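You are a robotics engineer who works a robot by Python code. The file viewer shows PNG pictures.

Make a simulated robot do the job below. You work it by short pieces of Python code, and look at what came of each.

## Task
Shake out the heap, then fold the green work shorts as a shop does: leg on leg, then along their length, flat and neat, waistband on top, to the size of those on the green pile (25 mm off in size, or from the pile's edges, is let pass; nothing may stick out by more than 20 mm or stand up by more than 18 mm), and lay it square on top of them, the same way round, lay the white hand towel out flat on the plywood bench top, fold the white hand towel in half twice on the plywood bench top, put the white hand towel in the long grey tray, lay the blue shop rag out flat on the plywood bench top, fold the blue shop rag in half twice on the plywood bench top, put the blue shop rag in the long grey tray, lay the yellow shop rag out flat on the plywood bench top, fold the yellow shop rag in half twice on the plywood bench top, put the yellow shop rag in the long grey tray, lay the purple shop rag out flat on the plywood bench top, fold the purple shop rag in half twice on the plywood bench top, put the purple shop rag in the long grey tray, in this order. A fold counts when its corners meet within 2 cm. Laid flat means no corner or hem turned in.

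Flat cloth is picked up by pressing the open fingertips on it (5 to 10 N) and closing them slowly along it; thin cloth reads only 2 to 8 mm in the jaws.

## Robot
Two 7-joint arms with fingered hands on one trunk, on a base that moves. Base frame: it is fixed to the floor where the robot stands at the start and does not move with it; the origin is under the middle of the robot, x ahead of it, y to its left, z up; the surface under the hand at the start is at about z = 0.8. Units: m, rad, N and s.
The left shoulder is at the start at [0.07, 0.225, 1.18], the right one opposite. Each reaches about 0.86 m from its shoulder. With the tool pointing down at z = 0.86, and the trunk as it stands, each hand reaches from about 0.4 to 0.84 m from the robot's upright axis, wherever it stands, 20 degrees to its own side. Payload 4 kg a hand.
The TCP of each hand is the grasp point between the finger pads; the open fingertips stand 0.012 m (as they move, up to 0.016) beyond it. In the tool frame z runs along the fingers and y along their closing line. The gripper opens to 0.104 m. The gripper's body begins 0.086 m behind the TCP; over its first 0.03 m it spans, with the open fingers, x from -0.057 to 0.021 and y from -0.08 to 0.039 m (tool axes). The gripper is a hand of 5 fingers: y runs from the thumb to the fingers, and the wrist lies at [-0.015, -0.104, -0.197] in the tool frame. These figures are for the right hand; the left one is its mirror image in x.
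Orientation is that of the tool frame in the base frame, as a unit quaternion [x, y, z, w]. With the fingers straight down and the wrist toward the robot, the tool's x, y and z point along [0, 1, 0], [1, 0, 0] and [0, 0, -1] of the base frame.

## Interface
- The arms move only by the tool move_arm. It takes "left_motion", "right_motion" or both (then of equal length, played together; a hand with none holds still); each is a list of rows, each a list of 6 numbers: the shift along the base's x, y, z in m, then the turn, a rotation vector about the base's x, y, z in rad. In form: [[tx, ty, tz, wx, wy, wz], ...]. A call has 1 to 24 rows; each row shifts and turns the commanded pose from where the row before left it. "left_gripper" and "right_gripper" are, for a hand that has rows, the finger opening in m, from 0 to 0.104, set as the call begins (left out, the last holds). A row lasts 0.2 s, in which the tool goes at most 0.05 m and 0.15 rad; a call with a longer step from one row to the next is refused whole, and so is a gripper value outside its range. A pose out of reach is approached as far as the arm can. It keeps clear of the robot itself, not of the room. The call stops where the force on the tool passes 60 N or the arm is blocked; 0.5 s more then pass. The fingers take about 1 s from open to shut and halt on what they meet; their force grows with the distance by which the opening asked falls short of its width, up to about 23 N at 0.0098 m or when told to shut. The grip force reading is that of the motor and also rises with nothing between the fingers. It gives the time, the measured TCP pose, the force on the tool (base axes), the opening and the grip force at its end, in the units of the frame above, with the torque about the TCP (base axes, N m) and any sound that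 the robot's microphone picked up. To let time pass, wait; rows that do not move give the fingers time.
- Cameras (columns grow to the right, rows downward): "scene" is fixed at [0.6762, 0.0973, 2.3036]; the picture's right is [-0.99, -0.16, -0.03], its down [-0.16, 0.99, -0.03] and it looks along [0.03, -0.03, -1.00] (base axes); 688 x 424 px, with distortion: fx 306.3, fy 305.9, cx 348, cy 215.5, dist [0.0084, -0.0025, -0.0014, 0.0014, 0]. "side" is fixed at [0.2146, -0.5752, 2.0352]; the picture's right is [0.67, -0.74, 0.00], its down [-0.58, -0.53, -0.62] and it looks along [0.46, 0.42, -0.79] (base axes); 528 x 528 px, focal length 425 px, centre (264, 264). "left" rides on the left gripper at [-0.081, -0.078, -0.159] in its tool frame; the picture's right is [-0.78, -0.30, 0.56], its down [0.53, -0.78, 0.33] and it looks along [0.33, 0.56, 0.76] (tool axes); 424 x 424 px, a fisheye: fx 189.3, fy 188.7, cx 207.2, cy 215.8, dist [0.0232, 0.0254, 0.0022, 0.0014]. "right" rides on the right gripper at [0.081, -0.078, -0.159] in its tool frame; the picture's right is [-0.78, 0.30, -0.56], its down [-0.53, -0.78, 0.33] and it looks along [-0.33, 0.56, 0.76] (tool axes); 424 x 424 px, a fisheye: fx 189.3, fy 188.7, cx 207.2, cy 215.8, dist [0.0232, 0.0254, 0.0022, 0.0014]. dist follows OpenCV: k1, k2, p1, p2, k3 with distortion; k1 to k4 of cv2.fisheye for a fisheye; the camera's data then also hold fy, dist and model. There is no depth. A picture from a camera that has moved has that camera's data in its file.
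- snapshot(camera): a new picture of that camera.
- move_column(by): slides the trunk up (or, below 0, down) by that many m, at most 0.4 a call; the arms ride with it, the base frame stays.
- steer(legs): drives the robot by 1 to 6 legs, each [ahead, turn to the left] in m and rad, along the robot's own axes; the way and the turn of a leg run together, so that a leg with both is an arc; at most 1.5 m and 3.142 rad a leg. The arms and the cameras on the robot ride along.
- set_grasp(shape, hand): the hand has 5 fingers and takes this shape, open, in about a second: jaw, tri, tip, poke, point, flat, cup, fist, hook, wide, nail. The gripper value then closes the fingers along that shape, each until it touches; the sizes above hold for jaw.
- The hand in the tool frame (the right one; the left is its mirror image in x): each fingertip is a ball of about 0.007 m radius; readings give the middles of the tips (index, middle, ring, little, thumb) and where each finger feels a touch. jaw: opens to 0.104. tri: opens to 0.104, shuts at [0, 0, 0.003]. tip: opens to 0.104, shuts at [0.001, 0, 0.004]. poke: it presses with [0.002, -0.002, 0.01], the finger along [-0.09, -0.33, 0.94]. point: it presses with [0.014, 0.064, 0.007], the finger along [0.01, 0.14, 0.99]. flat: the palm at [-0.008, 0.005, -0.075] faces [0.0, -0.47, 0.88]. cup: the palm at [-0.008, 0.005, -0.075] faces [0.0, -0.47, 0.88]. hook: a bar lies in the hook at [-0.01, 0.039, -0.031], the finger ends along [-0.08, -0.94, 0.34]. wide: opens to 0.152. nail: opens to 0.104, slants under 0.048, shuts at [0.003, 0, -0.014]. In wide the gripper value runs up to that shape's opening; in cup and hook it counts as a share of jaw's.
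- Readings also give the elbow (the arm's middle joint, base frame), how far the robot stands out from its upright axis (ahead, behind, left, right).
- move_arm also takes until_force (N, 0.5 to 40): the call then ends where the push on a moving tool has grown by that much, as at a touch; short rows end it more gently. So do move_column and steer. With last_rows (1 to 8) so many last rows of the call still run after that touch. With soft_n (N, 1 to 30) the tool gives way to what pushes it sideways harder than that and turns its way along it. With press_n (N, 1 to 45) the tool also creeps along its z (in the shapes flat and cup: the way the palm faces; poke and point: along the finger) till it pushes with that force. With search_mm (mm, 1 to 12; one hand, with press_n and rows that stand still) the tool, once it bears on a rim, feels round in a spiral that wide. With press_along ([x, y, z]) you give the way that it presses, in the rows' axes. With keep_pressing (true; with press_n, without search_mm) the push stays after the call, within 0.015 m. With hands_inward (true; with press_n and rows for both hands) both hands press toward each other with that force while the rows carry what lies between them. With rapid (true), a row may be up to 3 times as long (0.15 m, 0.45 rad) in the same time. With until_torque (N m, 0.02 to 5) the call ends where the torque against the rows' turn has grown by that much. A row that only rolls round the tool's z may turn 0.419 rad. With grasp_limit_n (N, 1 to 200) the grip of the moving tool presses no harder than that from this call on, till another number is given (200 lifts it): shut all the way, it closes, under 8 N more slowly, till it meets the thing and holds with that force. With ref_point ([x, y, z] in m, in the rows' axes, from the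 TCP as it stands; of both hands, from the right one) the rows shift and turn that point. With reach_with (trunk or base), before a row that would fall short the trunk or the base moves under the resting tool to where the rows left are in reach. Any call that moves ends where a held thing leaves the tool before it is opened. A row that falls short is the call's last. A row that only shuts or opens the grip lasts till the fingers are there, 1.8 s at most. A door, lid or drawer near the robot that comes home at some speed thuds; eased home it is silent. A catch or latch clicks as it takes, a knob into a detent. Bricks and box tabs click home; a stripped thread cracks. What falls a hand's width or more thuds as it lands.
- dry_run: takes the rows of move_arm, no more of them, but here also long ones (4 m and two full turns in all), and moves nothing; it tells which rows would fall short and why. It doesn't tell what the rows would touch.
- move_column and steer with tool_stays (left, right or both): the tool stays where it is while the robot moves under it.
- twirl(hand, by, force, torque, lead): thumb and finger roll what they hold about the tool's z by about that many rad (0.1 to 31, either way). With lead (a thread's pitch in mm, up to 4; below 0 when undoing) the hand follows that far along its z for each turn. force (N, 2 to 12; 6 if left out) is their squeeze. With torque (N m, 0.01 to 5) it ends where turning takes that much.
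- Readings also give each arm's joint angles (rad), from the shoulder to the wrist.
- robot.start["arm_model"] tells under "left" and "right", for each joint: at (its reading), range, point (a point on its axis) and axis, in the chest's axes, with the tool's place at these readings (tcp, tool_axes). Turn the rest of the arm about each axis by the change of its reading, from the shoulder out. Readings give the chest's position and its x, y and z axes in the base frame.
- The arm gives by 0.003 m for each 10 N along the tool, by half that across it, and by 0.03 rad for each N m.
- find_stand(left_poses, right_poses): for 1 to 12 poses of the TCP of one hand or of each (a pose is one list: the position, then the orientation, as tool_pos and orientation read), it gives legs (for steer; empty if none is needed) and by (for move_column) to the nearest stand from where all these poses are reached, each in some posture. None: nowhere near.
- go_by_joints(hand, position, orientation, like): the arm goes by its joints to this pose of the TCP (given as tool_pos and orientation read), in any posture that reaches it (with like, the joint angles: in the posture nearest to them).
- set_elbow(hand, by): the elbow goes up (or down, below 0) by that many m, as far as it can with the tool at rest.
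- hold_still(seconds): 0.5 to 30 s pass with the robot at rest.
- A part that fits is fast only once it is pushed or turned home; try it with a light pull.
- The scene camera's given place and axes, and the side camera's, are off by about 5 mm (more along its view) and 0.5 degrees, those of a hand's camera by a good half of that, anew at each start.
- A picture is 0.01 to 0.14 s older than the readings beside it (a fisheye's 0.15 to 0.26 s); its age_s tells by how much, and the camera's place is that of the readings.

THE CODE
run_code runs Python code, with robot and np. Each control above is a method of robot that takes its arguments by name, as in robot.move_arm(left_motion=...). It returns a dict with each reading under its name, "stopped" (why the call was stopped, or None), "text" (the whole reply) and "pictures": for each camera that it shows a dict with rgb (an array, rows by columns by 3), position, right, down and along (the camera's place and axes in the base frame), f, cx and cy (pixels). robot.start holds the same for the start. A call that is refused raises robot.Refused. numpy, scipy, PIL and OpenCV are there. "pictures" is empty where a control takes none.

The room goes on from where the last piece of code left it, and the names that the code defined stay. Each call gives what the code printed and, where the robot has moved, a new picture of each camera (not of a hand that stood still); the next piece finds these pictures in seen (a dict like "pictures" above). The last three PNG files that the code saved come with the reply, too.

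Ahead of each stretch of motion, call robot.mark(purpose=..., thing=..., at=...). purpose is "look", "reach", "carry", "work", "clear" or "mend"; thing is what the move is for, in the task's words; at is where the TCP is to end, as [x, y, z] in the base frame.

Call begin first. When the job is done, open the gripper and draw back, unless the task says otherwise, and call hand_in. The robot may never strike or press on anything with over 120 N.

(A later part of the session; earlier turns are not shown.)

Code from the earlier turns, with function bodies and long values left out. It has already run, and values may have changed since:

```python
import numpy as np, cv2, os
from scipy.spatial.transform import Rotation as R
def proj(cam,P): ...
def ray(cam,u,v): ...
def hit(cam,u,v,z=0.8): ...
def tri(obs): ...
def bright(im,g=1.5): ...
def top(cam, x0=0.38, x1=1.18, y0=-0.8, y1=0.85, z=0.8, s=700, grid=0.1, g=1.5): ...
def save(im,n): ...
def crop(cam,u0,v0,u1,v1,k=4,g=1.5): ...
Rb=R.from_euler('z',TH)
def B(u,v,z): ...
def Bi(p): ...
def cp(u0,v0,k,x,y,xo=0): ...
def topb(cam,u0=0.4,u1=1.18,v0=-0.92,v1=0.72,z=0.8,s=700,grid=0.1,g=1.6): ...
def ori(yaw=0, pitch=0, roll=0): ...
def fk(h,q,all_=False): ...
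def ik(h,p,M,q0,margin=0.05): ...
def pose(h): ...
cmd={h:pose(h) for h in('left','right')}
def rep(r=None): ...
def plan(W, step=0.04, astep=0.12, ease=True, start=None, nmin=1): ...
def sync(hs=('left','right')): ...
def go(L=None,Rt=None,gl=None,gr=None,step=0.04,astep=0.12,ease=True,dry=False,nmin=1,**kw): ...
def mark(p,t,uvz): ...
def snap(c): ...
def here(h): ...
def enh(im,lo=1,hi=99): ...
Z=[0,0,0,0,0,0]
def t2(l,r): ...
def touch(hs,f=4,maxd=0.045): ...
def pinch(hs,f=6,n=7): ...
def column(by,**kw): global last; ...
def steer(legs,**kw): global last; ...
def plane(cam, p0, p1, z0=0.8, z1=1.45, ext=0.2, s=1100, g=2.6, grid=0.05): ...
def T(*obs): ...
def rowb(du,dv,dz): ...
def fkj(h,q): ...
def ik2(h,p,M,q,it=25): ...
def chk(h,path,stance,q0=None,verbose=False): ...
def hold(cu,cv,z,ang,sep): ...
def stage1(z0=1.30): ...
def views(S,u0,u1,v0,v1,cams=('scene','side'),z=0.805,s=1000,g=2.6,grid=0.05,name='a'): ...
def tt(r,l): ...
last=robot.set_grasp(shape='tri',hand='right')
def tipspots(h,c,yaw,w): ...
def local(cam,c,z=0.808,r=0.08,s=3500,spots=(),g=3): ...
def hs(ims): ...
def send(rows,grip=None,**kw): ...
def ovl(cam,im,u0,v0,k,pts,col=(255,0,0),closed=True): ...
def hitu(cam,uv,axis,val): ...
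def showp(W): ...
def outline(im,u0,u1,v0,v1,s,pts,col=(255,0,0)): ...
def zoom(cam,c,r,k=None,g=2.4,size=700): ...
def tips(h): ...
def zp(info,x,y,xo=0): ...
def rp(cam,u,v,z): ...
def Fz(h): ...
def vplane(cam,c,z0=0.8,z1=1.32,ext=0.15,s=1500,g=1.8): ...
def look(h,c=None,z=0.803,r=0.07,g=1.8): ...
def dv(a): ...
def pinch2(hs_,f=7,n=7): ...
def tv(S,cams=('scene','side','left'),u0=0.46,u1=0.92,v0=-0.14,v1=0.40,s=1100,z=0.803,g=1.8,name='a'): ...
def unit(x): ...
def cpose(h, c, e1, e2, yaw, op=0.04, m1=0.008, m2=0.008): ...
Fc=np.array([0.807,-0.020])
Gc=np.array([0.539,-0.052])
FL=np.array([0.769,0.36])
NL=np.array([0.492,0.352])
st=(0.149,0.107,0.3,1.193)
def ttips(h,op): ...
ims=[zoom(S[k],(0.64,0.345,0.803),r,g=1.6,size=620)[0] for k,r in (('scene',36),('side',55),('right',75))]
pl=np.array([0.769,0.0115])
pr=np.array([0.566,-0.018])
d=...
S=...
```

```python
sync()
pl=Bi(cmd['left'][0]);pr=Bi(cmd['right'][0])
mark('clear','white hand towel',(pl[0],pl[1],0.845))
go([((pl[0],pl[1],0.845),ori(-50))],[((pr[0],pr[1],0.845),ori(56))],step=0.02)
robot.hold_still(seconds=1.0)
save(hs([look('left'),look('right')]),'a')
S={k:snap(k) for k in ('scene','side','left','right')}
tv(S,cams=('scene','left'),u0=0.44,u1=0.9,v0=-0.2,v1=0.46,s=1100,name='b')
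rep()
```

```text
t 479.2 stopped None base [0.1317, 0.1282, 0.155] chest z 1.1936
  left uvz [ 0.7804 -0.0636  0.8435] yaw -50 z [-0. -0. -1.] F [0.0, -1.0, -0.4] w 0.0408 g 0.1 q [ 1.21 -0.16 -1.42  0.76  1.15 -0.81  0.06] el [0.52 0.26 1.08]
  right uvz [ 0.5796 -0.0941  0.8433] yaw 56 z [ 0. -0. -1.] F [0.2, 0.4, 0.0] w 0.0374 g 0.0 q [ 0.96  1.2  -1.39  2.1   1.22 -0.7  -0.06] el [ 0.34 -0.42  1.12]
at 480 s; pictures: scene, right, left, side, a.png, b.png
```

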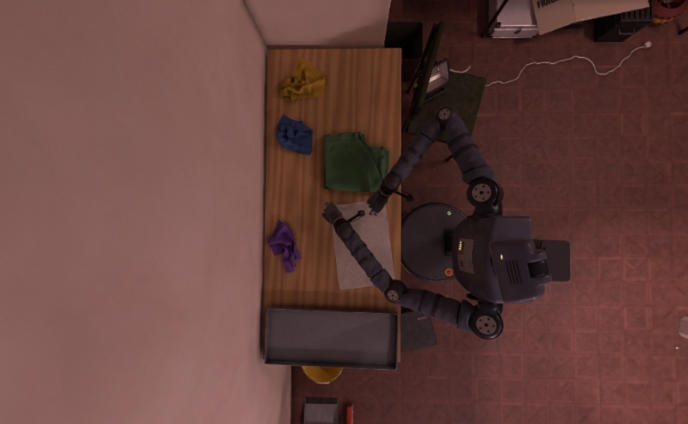

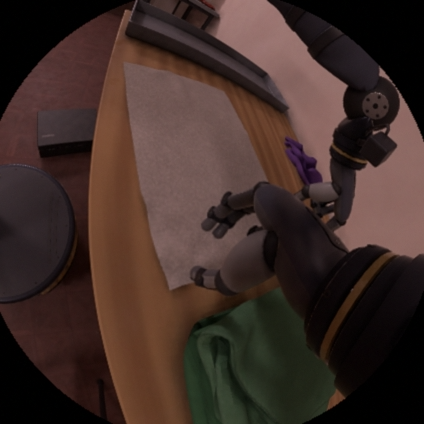

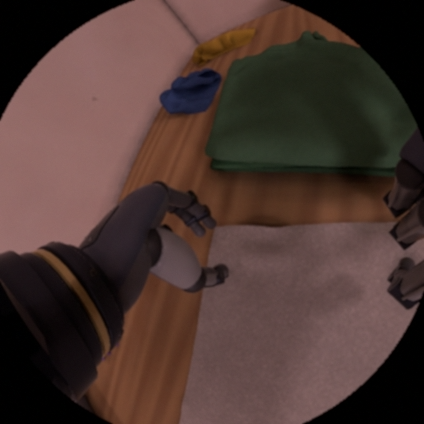

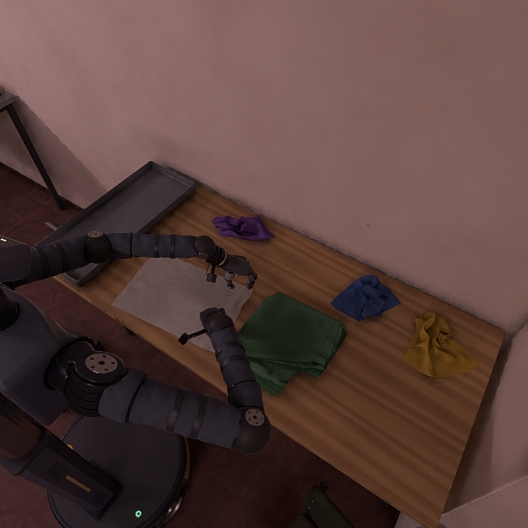

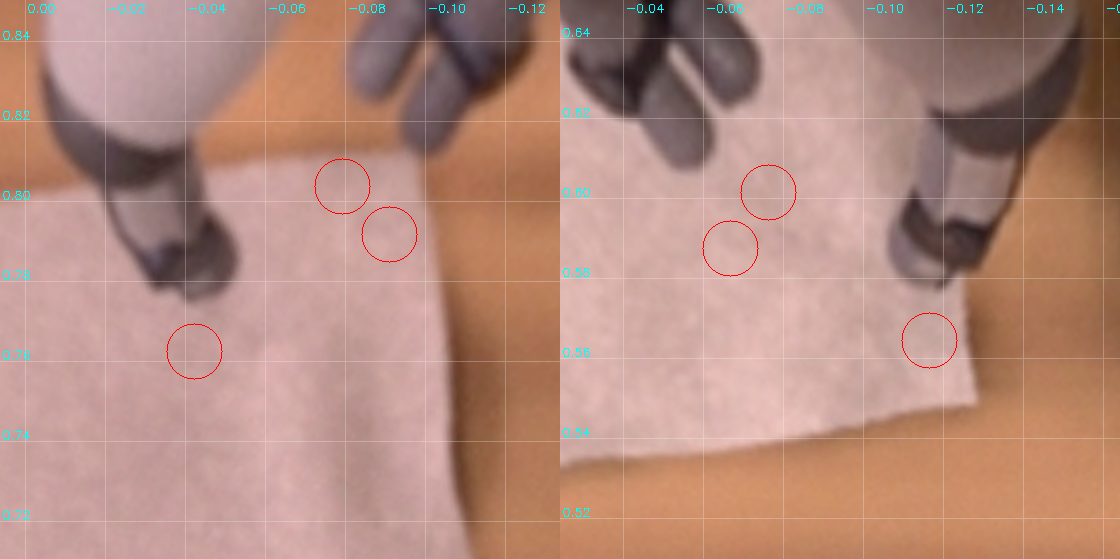

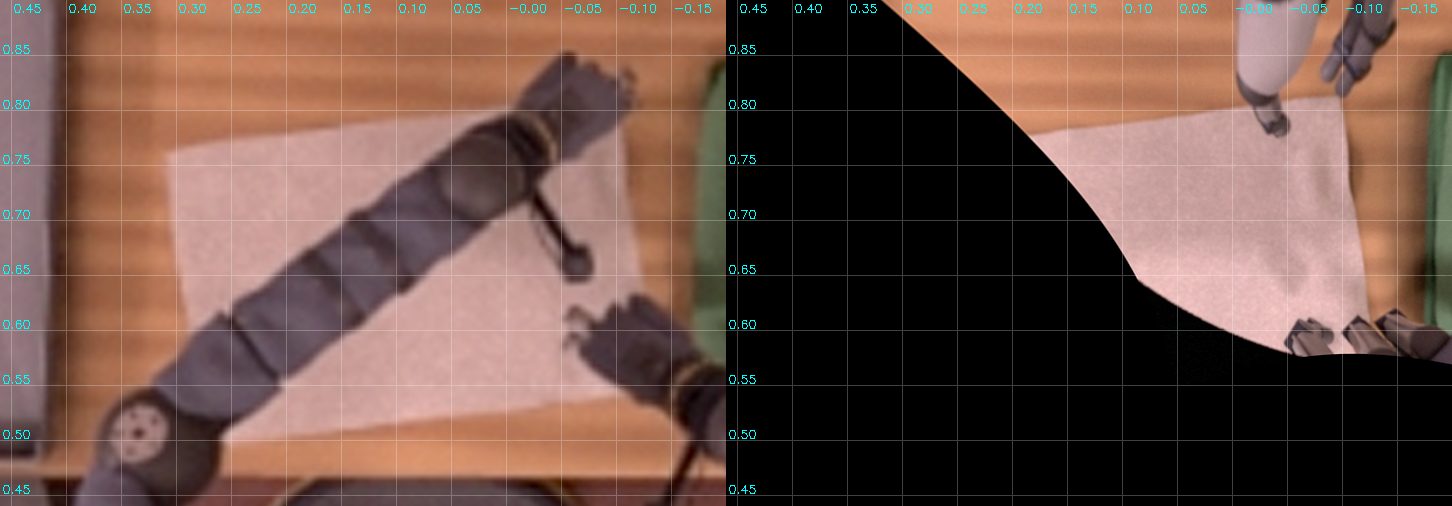

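```python
def pinch3(hs_,sh=None,f=7,n=7):
    if isinstance(hs_,str): hs_=[hs_]
    for i in range(3):
        send({h:[Z]*(4 if i==0 else 3) for h in hs_},press_n=f)
        mf={h:(last.get(h+'_mean force') or last[h+'_contact_force'])[2] for h in hs_}
        print(' press',{h:round(float(Bi(last[h+'_tool_pos'])[2]),4) for h in hs_},mf,{h:tips(h)[[0,1,4],2].round(4).tolist() for h in hs_})
        if all(max(mf[h],Fz(h))>0.55*f for h in hs_): break
    sh=sh or {}
    send({h:[rowb(*(np.array(sh.get(h,(0,0)))/2),0)]*2+[Z]*(n-2) for h in hs_},{h:0.0 for h in hs_},press_n=f)
    print(' shut',{h:(Bi(last[h+'_tool_pos']).round(4).tolist(),last[h+'_width'],last[h+'_finger_force']) for h in hs_})
pl=np.array([0.780,-0.0635]);pr=np.array([0.578,-0.0925])
mark('reach','white hand towel',(*pl,0.813))
go([((*pl,0.8150),ori(-50))],[((*pr,0.8150),ori(56))],gr=0.044,step=0.015)
pinch3(['left','right'],{'left':(-0.009,0),'right':(0.009,0)})
sync()
pl=Bi(cmd['left'][0]);pr=Bi(cmd['right'][0])
mark('work','white hand towel',(0.735,0.27,0.83))
go([((pl[0],pl[1]+0.008,0.865),ori(-52))],[((pr[0],pr[1]+0.008,0.865),ori(58))],step=0.02)
rep()
S={k:snap(k) for k in ('scene','side','left','right')}
save(hs([crop(S[k],120,130,340,350,3,1.6) for k in('left','right')]),'a')
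tv(S,cams=('scene','side'),u0=0.44,u1=0.9,v0=-0.2,v1=0.46,s=1100,name='b')
```

```text
press {'left': 0.813, 'right': 0.8121} {'left': 4.88, 'right': 5.8} {'left': [0.8081, 0.8091, 0.8102], 'right': [0.8087, 0.8086, 0.8083]}
 shut {'left': ([0.7707, -0.066, 0.8127], 0.0003, 20.4), 'right': ([0.5867, -0.0909, 0.8133], 0.0001, 0.1)}
!! off right [-0.0005 -0.0038 -0.0051] 0.004
t: 486.2
left_tool_pos: [0.7707, 0.0601, 0.8615]
left_orientation: [0.917, 0.399, 0.001, -0.003]
left_contact_force: [-0.7, -0.4, 0.9]
left_ft_torque: [-0.01, -0.02, -0.02]
left_width: 0.0003
left_finger_force: 22.5
left_shape: tri
left_fingertips: [[-0.0089, -0.0015, 0.0032], [0.0092, 0.0009, 0.0034], [0.0254, -0.0062, -0.0649], [0.0368, -0.0057, -0.0698], [0.0022, -0.0094, 0.0023]]
left_joint an
t 486.2 stopped None base [0.1317, 0.1282, 0.155] chest z 1.1942
  left uvz [ 0.771  -0.0557  0.8615] yaw -52 z [ 0.    0.01 -1.  ] F [-0.7, -0.4, 0.9] w 0.0003 g 22.5 q [ 1.26 -0.1  -1.47  0.89  1.18 -0.84  0.12] el [0.53 0.28 1.1 ]
  right uvz [ 0.5862 -0.0867  0.8599] yaw 58 z [-0. -0. -1.] F [0.3, -0.3, -0.6] w 0.0001 g 22.3 q [ 0.99  1.17 -1.36  2.1   1.28 -0.76 -0.1 ] el [ 0.35 -0.42  1.12]
at 486 s; pictures: scene, right, left, side, a.png, b.png
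```

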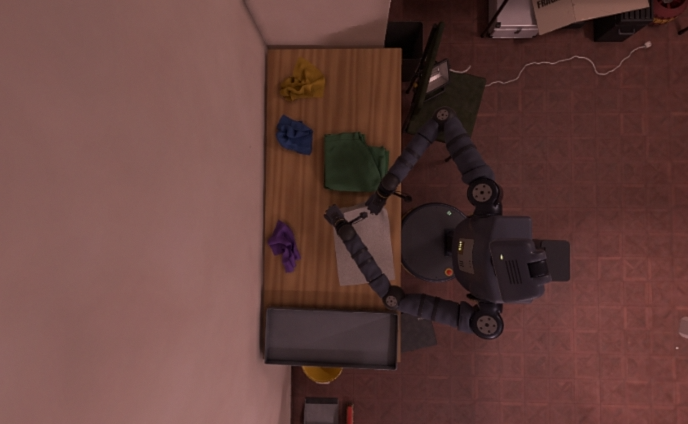

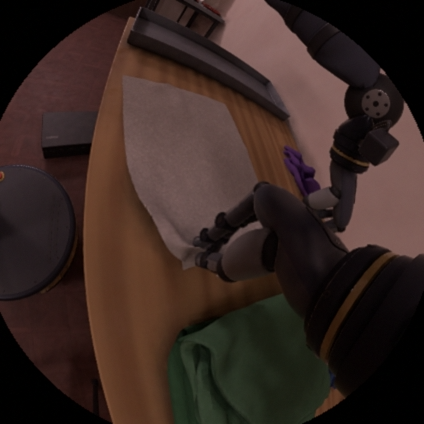

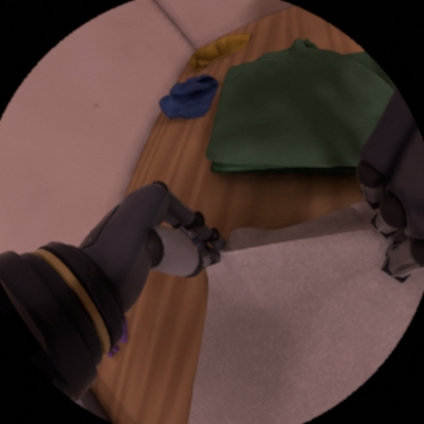

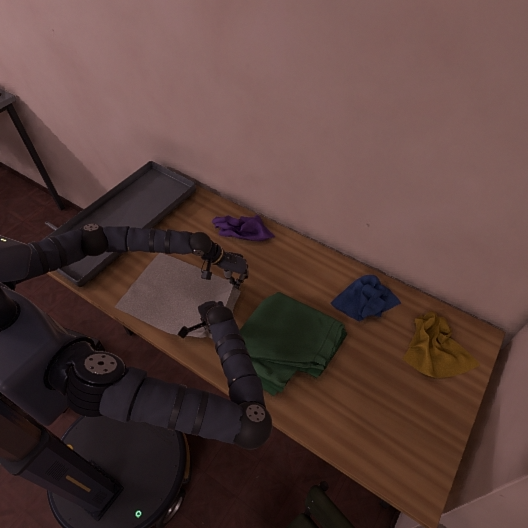

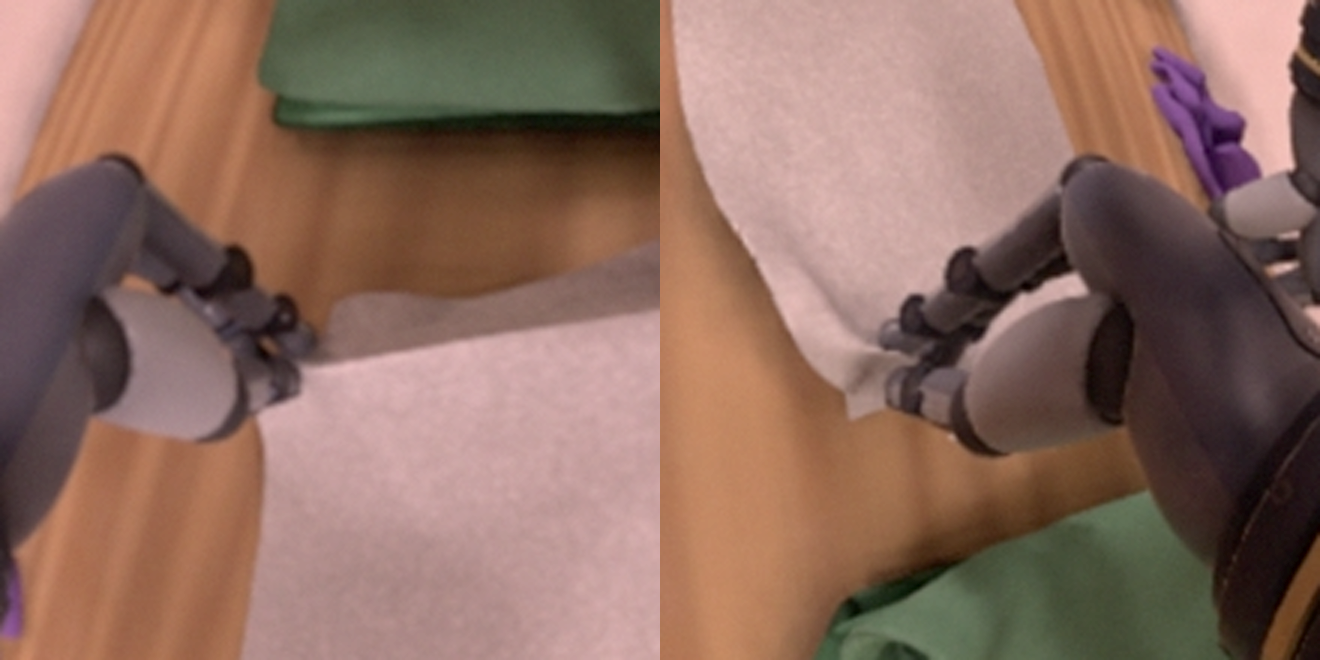

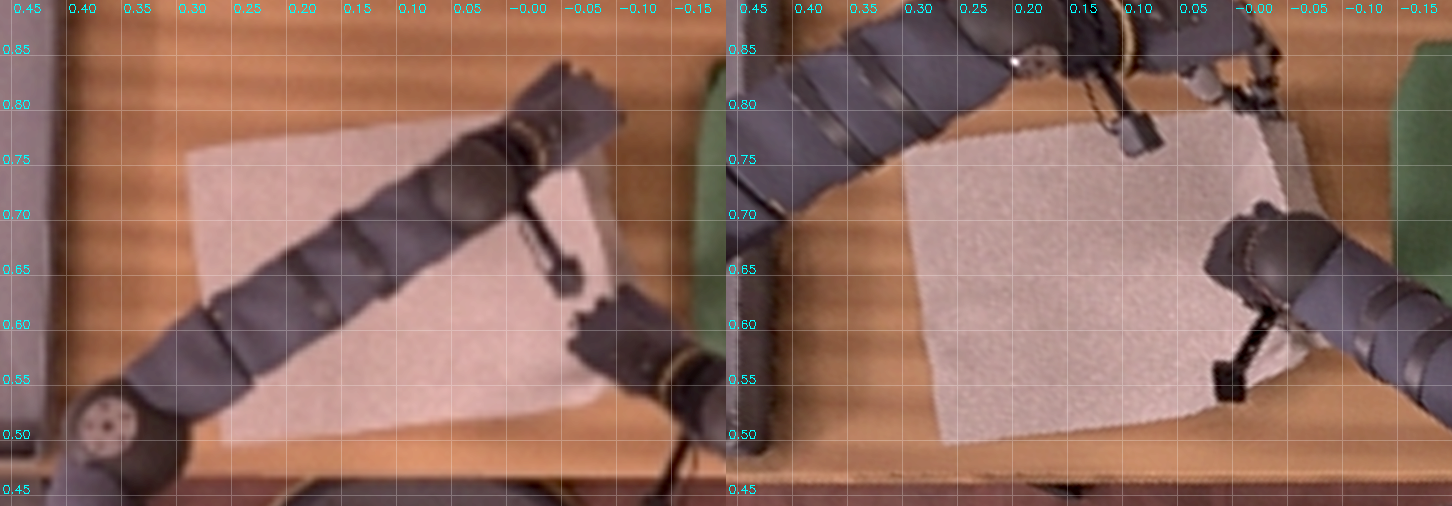

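```python
def tilt(r,az,ang):
    a=np.radians(az);d=np.array([np.cos(a),np.sin(a),0]);ax=np.cross([0,0,-1],d)
    return R.from_rotvec(Rb.apply(ax)*np.radians(ang))*r
def lowpts(h,p,r):
    s=1 if h=='right' else -1
    P={'tip':(0,0,0.011),'thk':(0,-0.05,-0.035),'thb':(0,-0.075,-0.086),'fk':(0.008,0.045,-0.05),'fk2':(-0.012,0.045,-0.05),'lit':(-0.05,0.02,-0.06),'body1':(-0.057,-0.08,-0.086),'body2':(0.021,-0.08,-0.086),'cam':(0.081,-0.078,-0.159),'wr':(-0.015,-0.104,-0.197)}
    return {k:(np.array(p)+(Rb.inv()*r).apply(np.array(v)*[s,1,1])).round(3).tolist() for k,v in P.items()}
FL=np.array([0.766,0.294]);NL=np.array([0.499,0.260]);en=unit(NL-FL);er=np.array([-en[1],en[0]]);print(en,er)
eL=FL+0.042*en+0.047*er;eR=NL-0.042*en+0.047*er
az=np.degrees(np.arctan2(er[1],er[0]))
prof=[(0.245,0.115,0.15),(0.16,0.158,0.4),(0.10,0.127,0.65),(0.045,0.07,0.9),(0.0,0.026,1)]
def mkpath(e,y0,y1,a1,extra=0):
    return [((*(e+x*er),0.806+h),tilt(tilt(ori(y0+(y1-y0)*f),az,a1*f),0,extra*f)) for x,h,f in prof]
PL=mkpath(eL,-52,-65,48)
for y1,a1,ex in((70,38,0),(70,40,15),(80,45,20),(58,45,15)):
    PR=mkpath(eR,58,y1,a1,ex);print(y1,a1,ex,chk('right',PR,st));
print(chk('left',PL,st,verbose=True))
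PR=mkpath(eR,58,70,40,15)
chk('right',PR,st,verbose=True)
print(lowpts('left',*PL[-1]));print(lowpts('right',*PR[-1]))
d=go(PL,PR,dry=True)
```

```text
[-0.99198945 -0.12632075] [ 0.12632075 -0.99198945]
70 38 0 e0.000/0.000 x0.32 m0.30 | e0.000/0.000 x0.33 m0.34 | e0.000/0.000 x0.38 m0.50 | e0.000/0.000 x0.44 m0.44 | e0.000/0.000 x0.49 m0.26
70 40 15 e0.000/0.000 x0.32 m0.27 | e0.000/0.000 x0.31 m0.27 | e0.000/0.000 x0.35 m0.41 | e0.000/0.000 x0.42 m0.37 | e0.000/0.000 x0.48 m0.20
80 45 20 e0.000/0.000 x0.31 m0.27 | e0.000/0.000 x0.32 m0.27 | e0.000/0.000 x0.36 m0.40 | e0.000/0.000 x0.43 m0.34 | e0.000/0.000 x0.49 m0.13
58 45 15 e0.000/0.000 x0.31 m0.26 | e0.000/0.000 x0.31 m0.26 | e0.000/0.000 x0.35 m0.32 | e0.000/0.000 x0.43 m0.25 | e0.000/0.000 x0.49 m0.10
    left [ 0.76 -0.    0.92] e0.000/0.000 x0.54 m0.58 [ 1.28  0.18 -1.39  1.24  1.24 -0.84  0.12] el [0.53 0.37 1.1 ] wr [0.71 0.12 1.1 ]
    left [0.75 0.08 0.96] e0.000/0.000 x0.50 m0.89 [ 1.2   0.49 -1.24  1.5   1.47 -0.75 -0.11] el [0.5  0.47 1.09] wr [0.7  0.24 1.12]
    left [0.74 0.14 0.93] e0.000/0.000 x0.50 m1.02 [ 0.94  0.64 -1.05  1.49  1.84 -0.67 -0.64] el [0.45 0.52 1.04] wr [0.69 0.33 1.05]
    left [0.74 0.2  0.88] e0.000/0.000 x0.54 m0.68 [ 0.65  0.59 -0.74  1.29  2.18 -0.86 -1.24] el [0.4  0.51 0.98] wr [0.69 0.4  0.95]
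    left [0.73 0.24 0.83] e0.000/0.000 x0.57 m0.62 [ 0.55  0.52 -0.57  1.06  2.25 -1.09 -1.48] el [0.38 0.49 0.95] wr [0.69 0.45 0.89]
e0.000/0.000 x0.54 m0.58 | e0.000/0.000 x0.50 m0.89 | e0.000/0.000 x0.50 m1.02 | e0.000/0.000 x0.54 m0.68 | e0.000/0.000 x0.57 m0.62
    right [ 0.58 -0.02  0.92] e0.000/0.000 x0.32 m0.27 [ 1.13  1.   -1.32  2.24  1.12 -1.06  0.18] el [ 0.4  -0.38  1.12] wr [ 0.53 -0.1   1.12]
    right [0.57 0.06 0.96] e0.000/0.000 x0.31 m0.27 [ 1.31  0.61 -1.37  2.24  1.01 -1.44  0.44] el [ 0.49 -0.29  1.12] wr [0.5  0.02 1.17]
    right [0.56 0.12 0.93] e0.000/0.000 x0.35 m0.41 [ 1.36  0.29 -1.56  2.1   0.88 -1.59  0.55] el [ 0.54 -0.19  1.13] wr [0.48 0.11 1.14]
    right [0.55 0.17 0.88] e0.000/0.000 x0.42 m0.37 [ 1.35 -0.01 -1.75  1.84  0.81 -1.64  0.61] el [ 0.54 -0.09  1.12] wr [0.46 0.2  1.08]
    right [0.55 0.22 0.83] e0.000/0.000 x0.48 m0.20 [ 1.28 -0.21 -1.85  1.6   0.78 -1.62  0.6 ] el [ 0.52 -0.03  1.1 ] wr [0.45 0.26 1.03]
{'tip': [0.731, 0.234, 0.825], 'thk': [0.708, 0.298, 0.82], 'thb': [0.693, 0.35, 0.836], 'fk': [0.735, 0.25, 0.899], 'fk2': [0.754, 0.256, 0.895], 'lit': [0.778, 0.291, 0.875], 'body1': [0.744, 0.371, 0.82], 'body2': [0.672, 0.346, 0.838], 'cam': [0.611, 0.379, 0.902], 'wr': [0.686, 0.454, 0.887]}
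{'tip': [0.55, 0.212, 0.824], 'thk': [0.512, 0.204, 0.88], 'thb': [0.485, 0.219, 0.928], 'fk': [0.549, 0.285, 0.843], 'fk2': [0.565, 0.281, 0.854], 'lit': [0.581, 0.26, 0.892], 'body1': [0.529, 0.201, 0.96], 'body2': [0.465, 0.22, 0.919], 'cam': [0.397, 0.282, 0.939], 'wr': [0.452, 0.264, 1.029]}
dry 11 every row is in reach
left fingertips at the last pose, as now bent (base frame): [[0.68, 0.343, 0.83], [0.696, 0.349, 0.827], [0.693, 0.409, 0.865], [0.702, 0.418, 0.865], [0.685, 0.352, 0.822]]
right fingertips at the last pose, as now bent (base frame): [[0.501, 0.301, 0.823], [0.518, 0.3, 0.831], [0.503, 0.332, 0.894], [0.511, 0.333, 0.905], [0.504, 0.288, 0.835]]
at 486 s; pictures: scene, side
```

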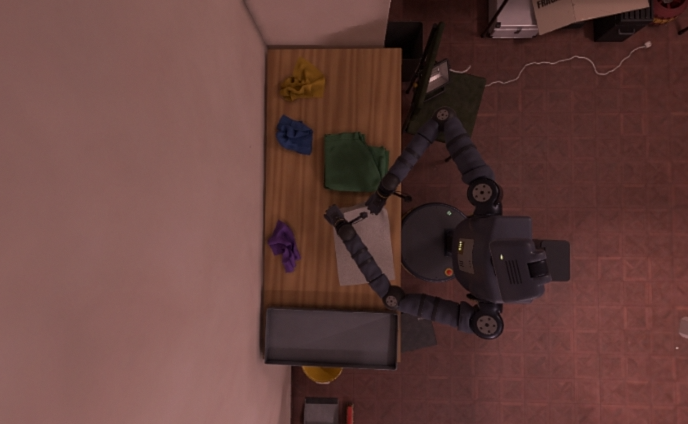

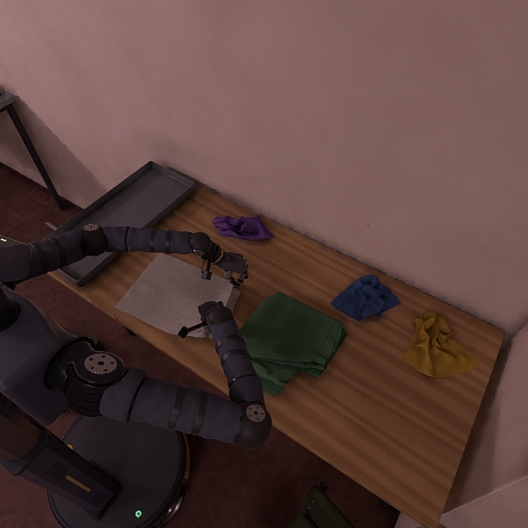

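```python
PL=mkpath(eL,-52,-65,38);PR=mkpath(eR,58,68,38,12)
print(lowpts('left',*PL[-1]))
d=go(PL,PR,dry=True)
if 'every row' in d['text']:
    mark('work','white hand towel',PL[-1][0])
    go(PL,PR,step=0.032)
    rep()
    S={k:snap(k) for k in ('scene','side','left','right')}
    save(hs([crop(S[k],100,100,380,380,2.5,1.6) for k in('left','right')]),'a')
    tv(S,cams=('scene','side'),u0=0.44,u1=0.86,v0=-0.02,v1=0.40,s=1600,name='b')
    tv(S,cams=('left','right'),u0=0.44,u1=0.86,v0=-0.02,v1=0.40,s=1600,name='c')
```

```text
{'tip': [0.731, 0.235, 0.823], 'thk': [0.708, 0.299, 0.83], 'thb': [0.694, 0.348, 0.856], 'fk': [0.737, 0.238, 0.899], 'fk2': [0.755, 0.245, 0.896], 'lit': [0.779, 0.283, 0.882], 'body1': [0.744, 0.372, 0.842], 'body2': [0.673, 0.344, 0.857], 'cam': [0.613, 0.365, 0.927], 'wr': [0.687, 0.441, 0.923]}
dry 11 every row is in reach
left fingertips at the last pose, as now bent (base frame): [[0.679, 0.343, 0.83], [0.696, 0.35, 0.826], [0.695, 0.402, 0.875], [0.704, 0.412, 0.876], [0.685, 0.353, 0.823]]
right fingertips at the last pose, as now bent (base frame): [[0.501, 0.301, 0.824], [0.518, 0.3, 0.831], [0.506, 0.33, 0.896], [0.515, 0.33, 0.906], [0.504, 0.288, 0.835]]
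t 489.7 stopped None base [0.1317, 0.1282, 0.155] chest z 1.1937
  left uvz [0.7314 0.2425 0.8316] yaw -60 z [ 0.08 -0.6  -0.79] F [0.1, 0.0, 0.1] w 0.0003 g 22.8 q [ 0.65  0.65 -0.8   1.2   2.22 -0.91 -1.35] el [0.39 0.52 0.98]
  right uvz [0.5473 0.2208 0.8335] yaw 56 z [ 0.24 -0.61 -0.75] F [0.6, -0.1, -0.5] w 0.0001 g 23.3 q [ 1.08 -0.16 -1.65  1.6   0.59 -1.73  0.44] el [ 0.51 -0.05  1.04]
at 490 s; pictures: scene, right, left, side, a.png, b.png, c.png
```

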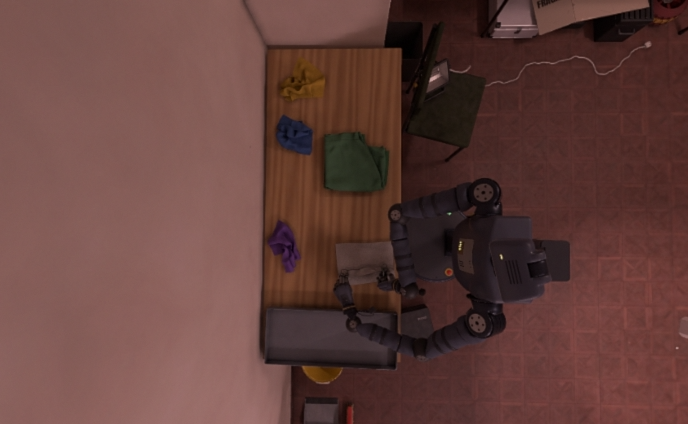

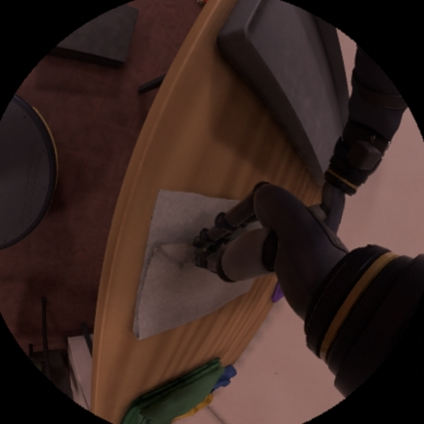

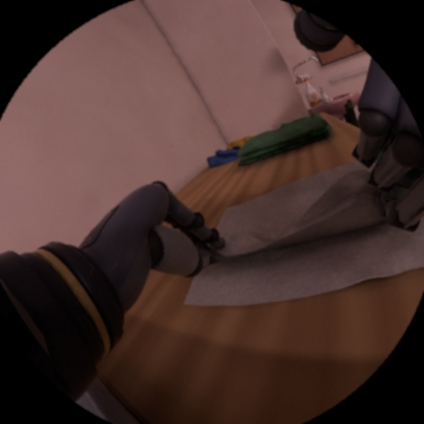

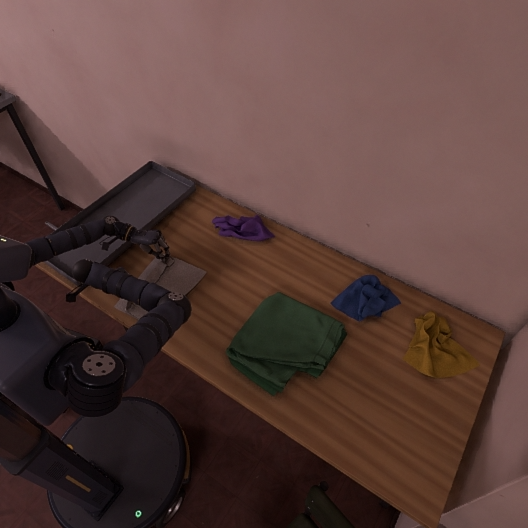

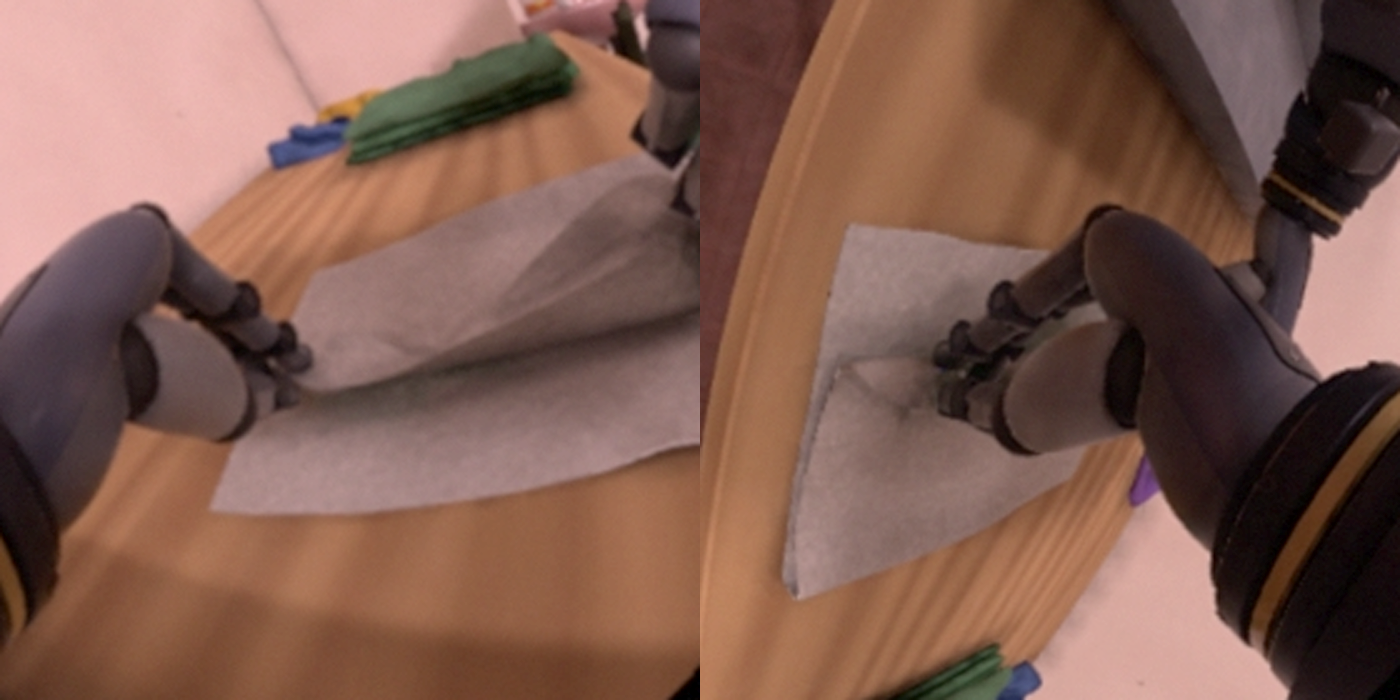

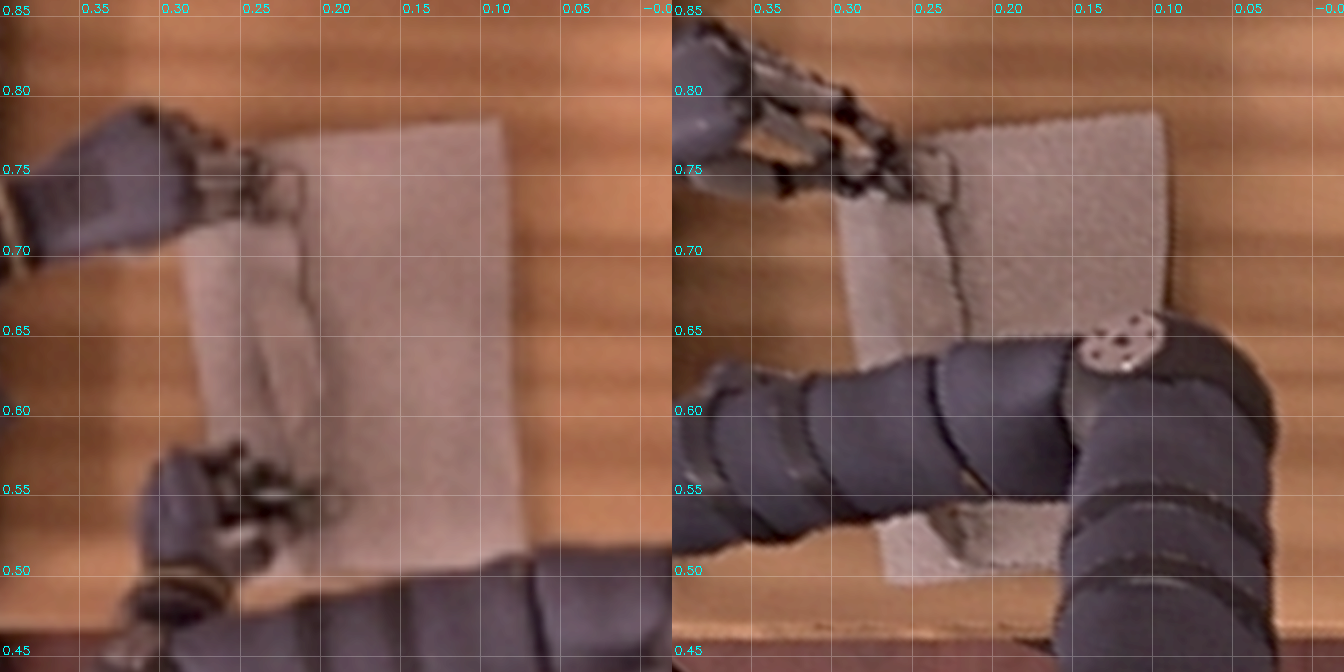

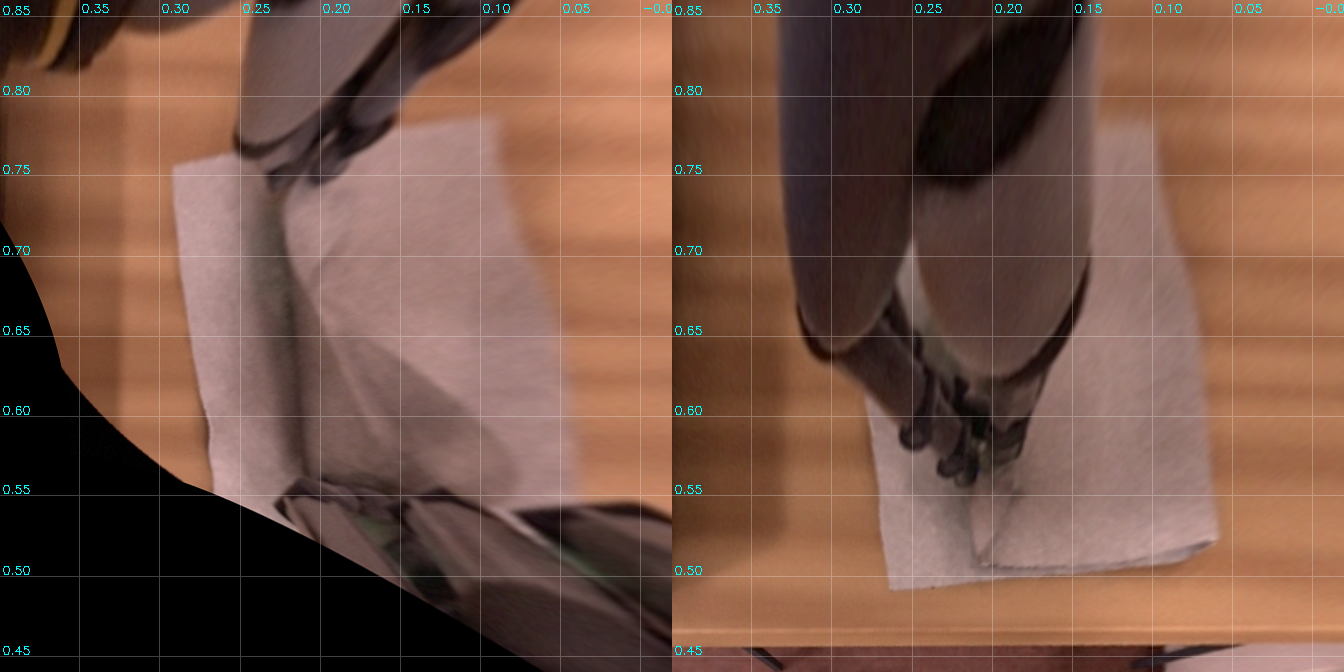

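```python
sync()
pl=Bi(cmd['left'][0]);pr=Bi(cmd['right'][0])
mark('clear','white hand towel',(pl[0],pl[1],0.846))
send({'left':[rowb(0,0,0.004)]*3+[Z],'right':[rowb(0,-0.003,0.004)]*3+[Z]},{'left':0.06,'right':0.06})
rep()
S={k:snap(k) for k in ('scene','side','left','right')}
save(hs([crop(S[k],100,100,380,380,2.5,1.8) for k in('left','right')]),'a')
tv(S,cams=('scene','side'),u0=0.44,u1=0.86,v0=-0.02,v1=0.40,s=1600,name='b')
print(tips('left').round(3),tips('right').round(3))
```

```text
t 491.1 stopped None base [0.1317, 0.1282, 0.155] chest z 1.1932
  left uvz [0.7318 0.242  0.8427] yaw -60 z [ 0.08 -0.6  -0.79] F [0.3, -0.1, -0.2] w 0.0604 g 0.0 q [ 0.66  0.67 -0.8   1.24  2.22 -0.91 -1.32] el [0.4  0.52 0.99]
  right uvz [0.5466 0.2135 0.8441] yaw 56 z [ 0.24 -0.61 -0.75] F [0.2, 0.0, 0.3] w 0.062 g 0.0 q [ 1.09 -0.13 -1.63  1.65  0.6  -1.76  0.44] el [ 0.51 -0.05  1.04]
[[0.739 0.21  0.864]
 [0.755 0.217 0.859]
 [0.747 0.289 0.879]
 [0.758 0.298 0.881]
 [0.717 0.267 0.819]] [[0.559 0.241 0.82 ]
 [0.573 0.237 0.829]
 [0.551 0.236 0.902]
 [0.558 0.236 0.912]
 [0.528 0.183 0.86 ]]
at 491 s; pictures: scene, right, left, side, a.png, b.png
```

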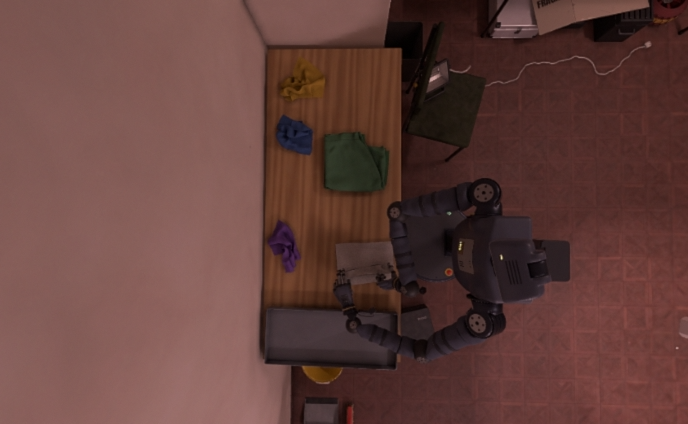

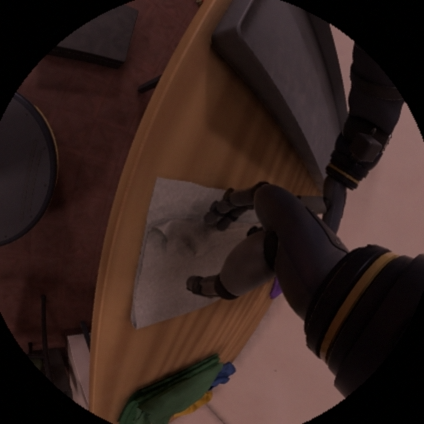

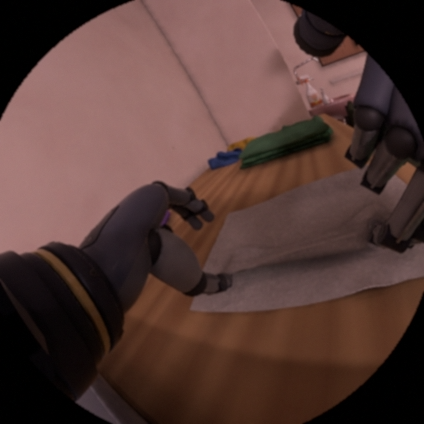

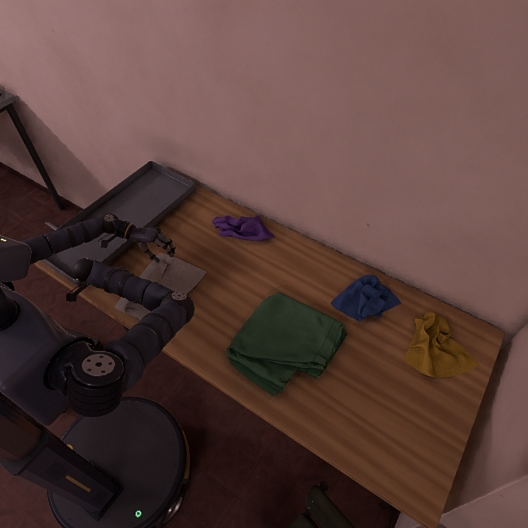

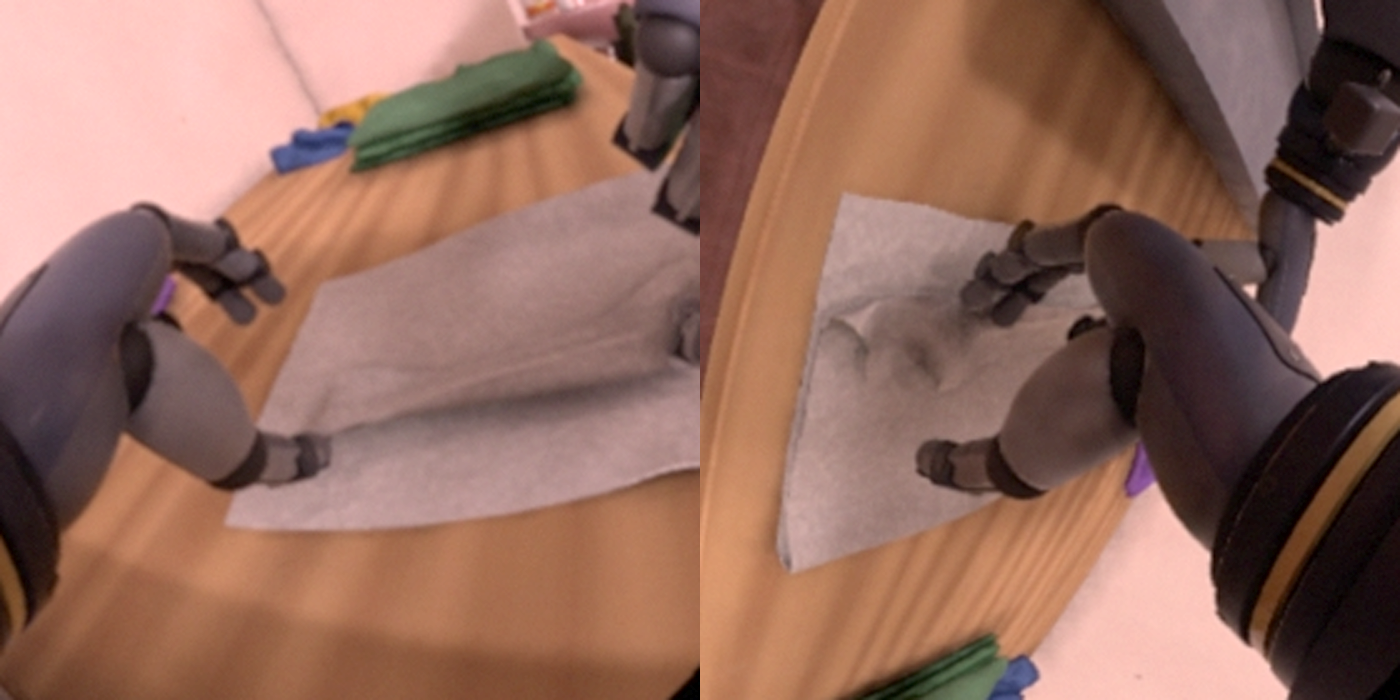

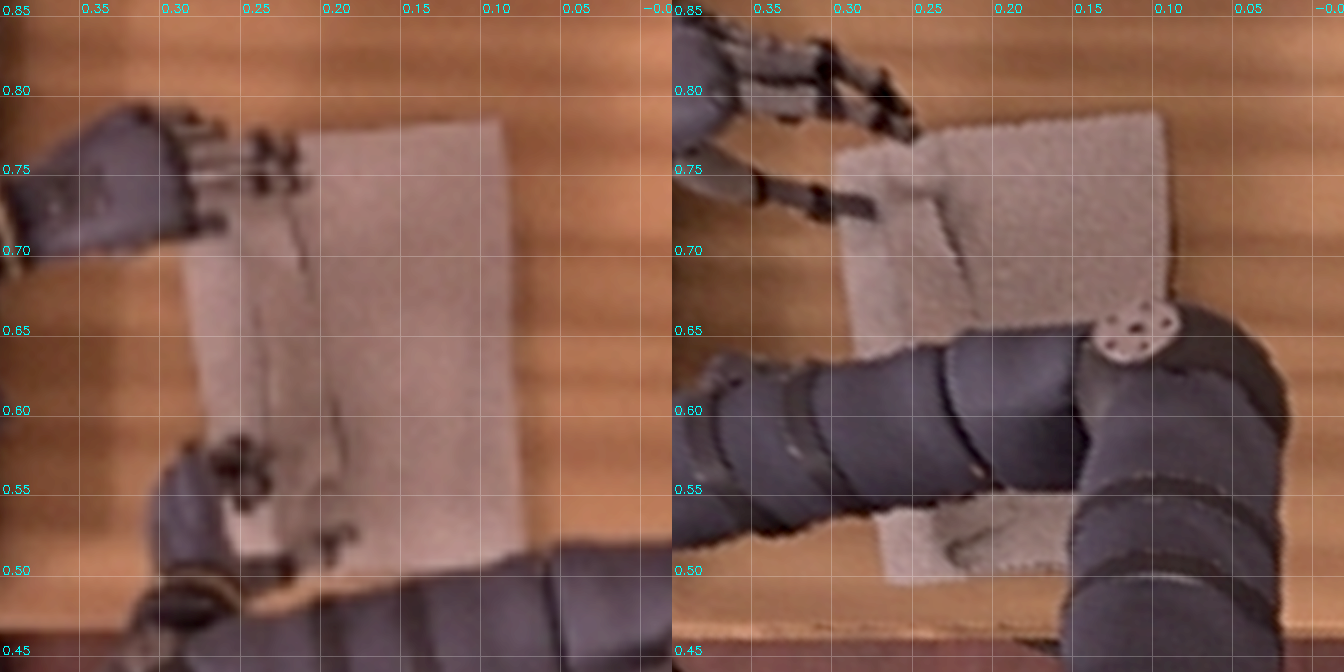

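```python
sync()
PL=[((0.735,0.236,0.858),tilt(ori(-70),az,26)),((0.745,0.208,0.848),ori(-83))]
PR=[((0.546,0.207,0.858),tilt(tilt(ori(76),az,26),0,8)),((0.545,0.18,0.848),ori(95))]
d=go(PL+[((0.74,0.25,0.818),None)],PR+[((0.54,0.225,0.818),None)],dry=True)
if 'every row' in d['text']:
    mark('mend','white hand towel',PL[-1][0])
    go(PL,PR,gl=0.014,gr=0.014,astep=0.14)
    rep()
    S={k:snap(k) for k in ('scene','side','left','right')}
    save(hs([look('left',c=(0.73,0.23),z=0.809,r=0.085),look('right',c=(0.55,0.2),z=0.809,r=0.085)]),'a')
    tv(S,cams=('scene','side'),u0=0.44,u1=0.86,v0=-0.02,v1=0.40,s=1600,name='b',z=0.808)
    save(hs([crop(S[k],100,130,380,410,2.5,1.8) for k in('left','right')]),'c')
```

```text
dry 10 every row is in reach
left fingertips at the last pose, as now bent (base frame): [[0.695, 0.319, 0.814], [0.713, 0.324, 0.814], [0.716, 0.371, 0.874], [0.727, 0.375, 0.88], [0.684, 0.394, 0.815]]
right fingertips at the last pose, as now bent (base frame): [[0.483, 0.335, 0.814], [0.501, 0.339, 0.815], [0.527, 0.3, 0.874], [0.538, 0.302, 0.88], [0.509, 0.264, 0.815]]
t 493.3 stopped None base [0.1317, 0.1282, 0.155] chest z 1.192
  left uvz [0.7449 0.208  0.8481] yaw -83 z [-0. -0. -1.] F [-0.3, 0.1, 0.4] w 0.0136 g 0.2 q [ 1.12  0.53 -1.23  1.23  1.69 -1.11 -0.95] el [0.49 0.48 1.07]
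  right uvz [0.5445 0.1781 0.8477] yaw 95 z [-0. -0. -1.] F [-1.0, -0.1, -0.1] w 0.0162 g 0.0 q [ 0.95  0.37 -1.31  1.83  1.22 -1.1  -0.35] el [ 0.48 -0.22  1.01]
at 493 s; pictures: scene, right, left, side, a.png, b.png, c.png
```

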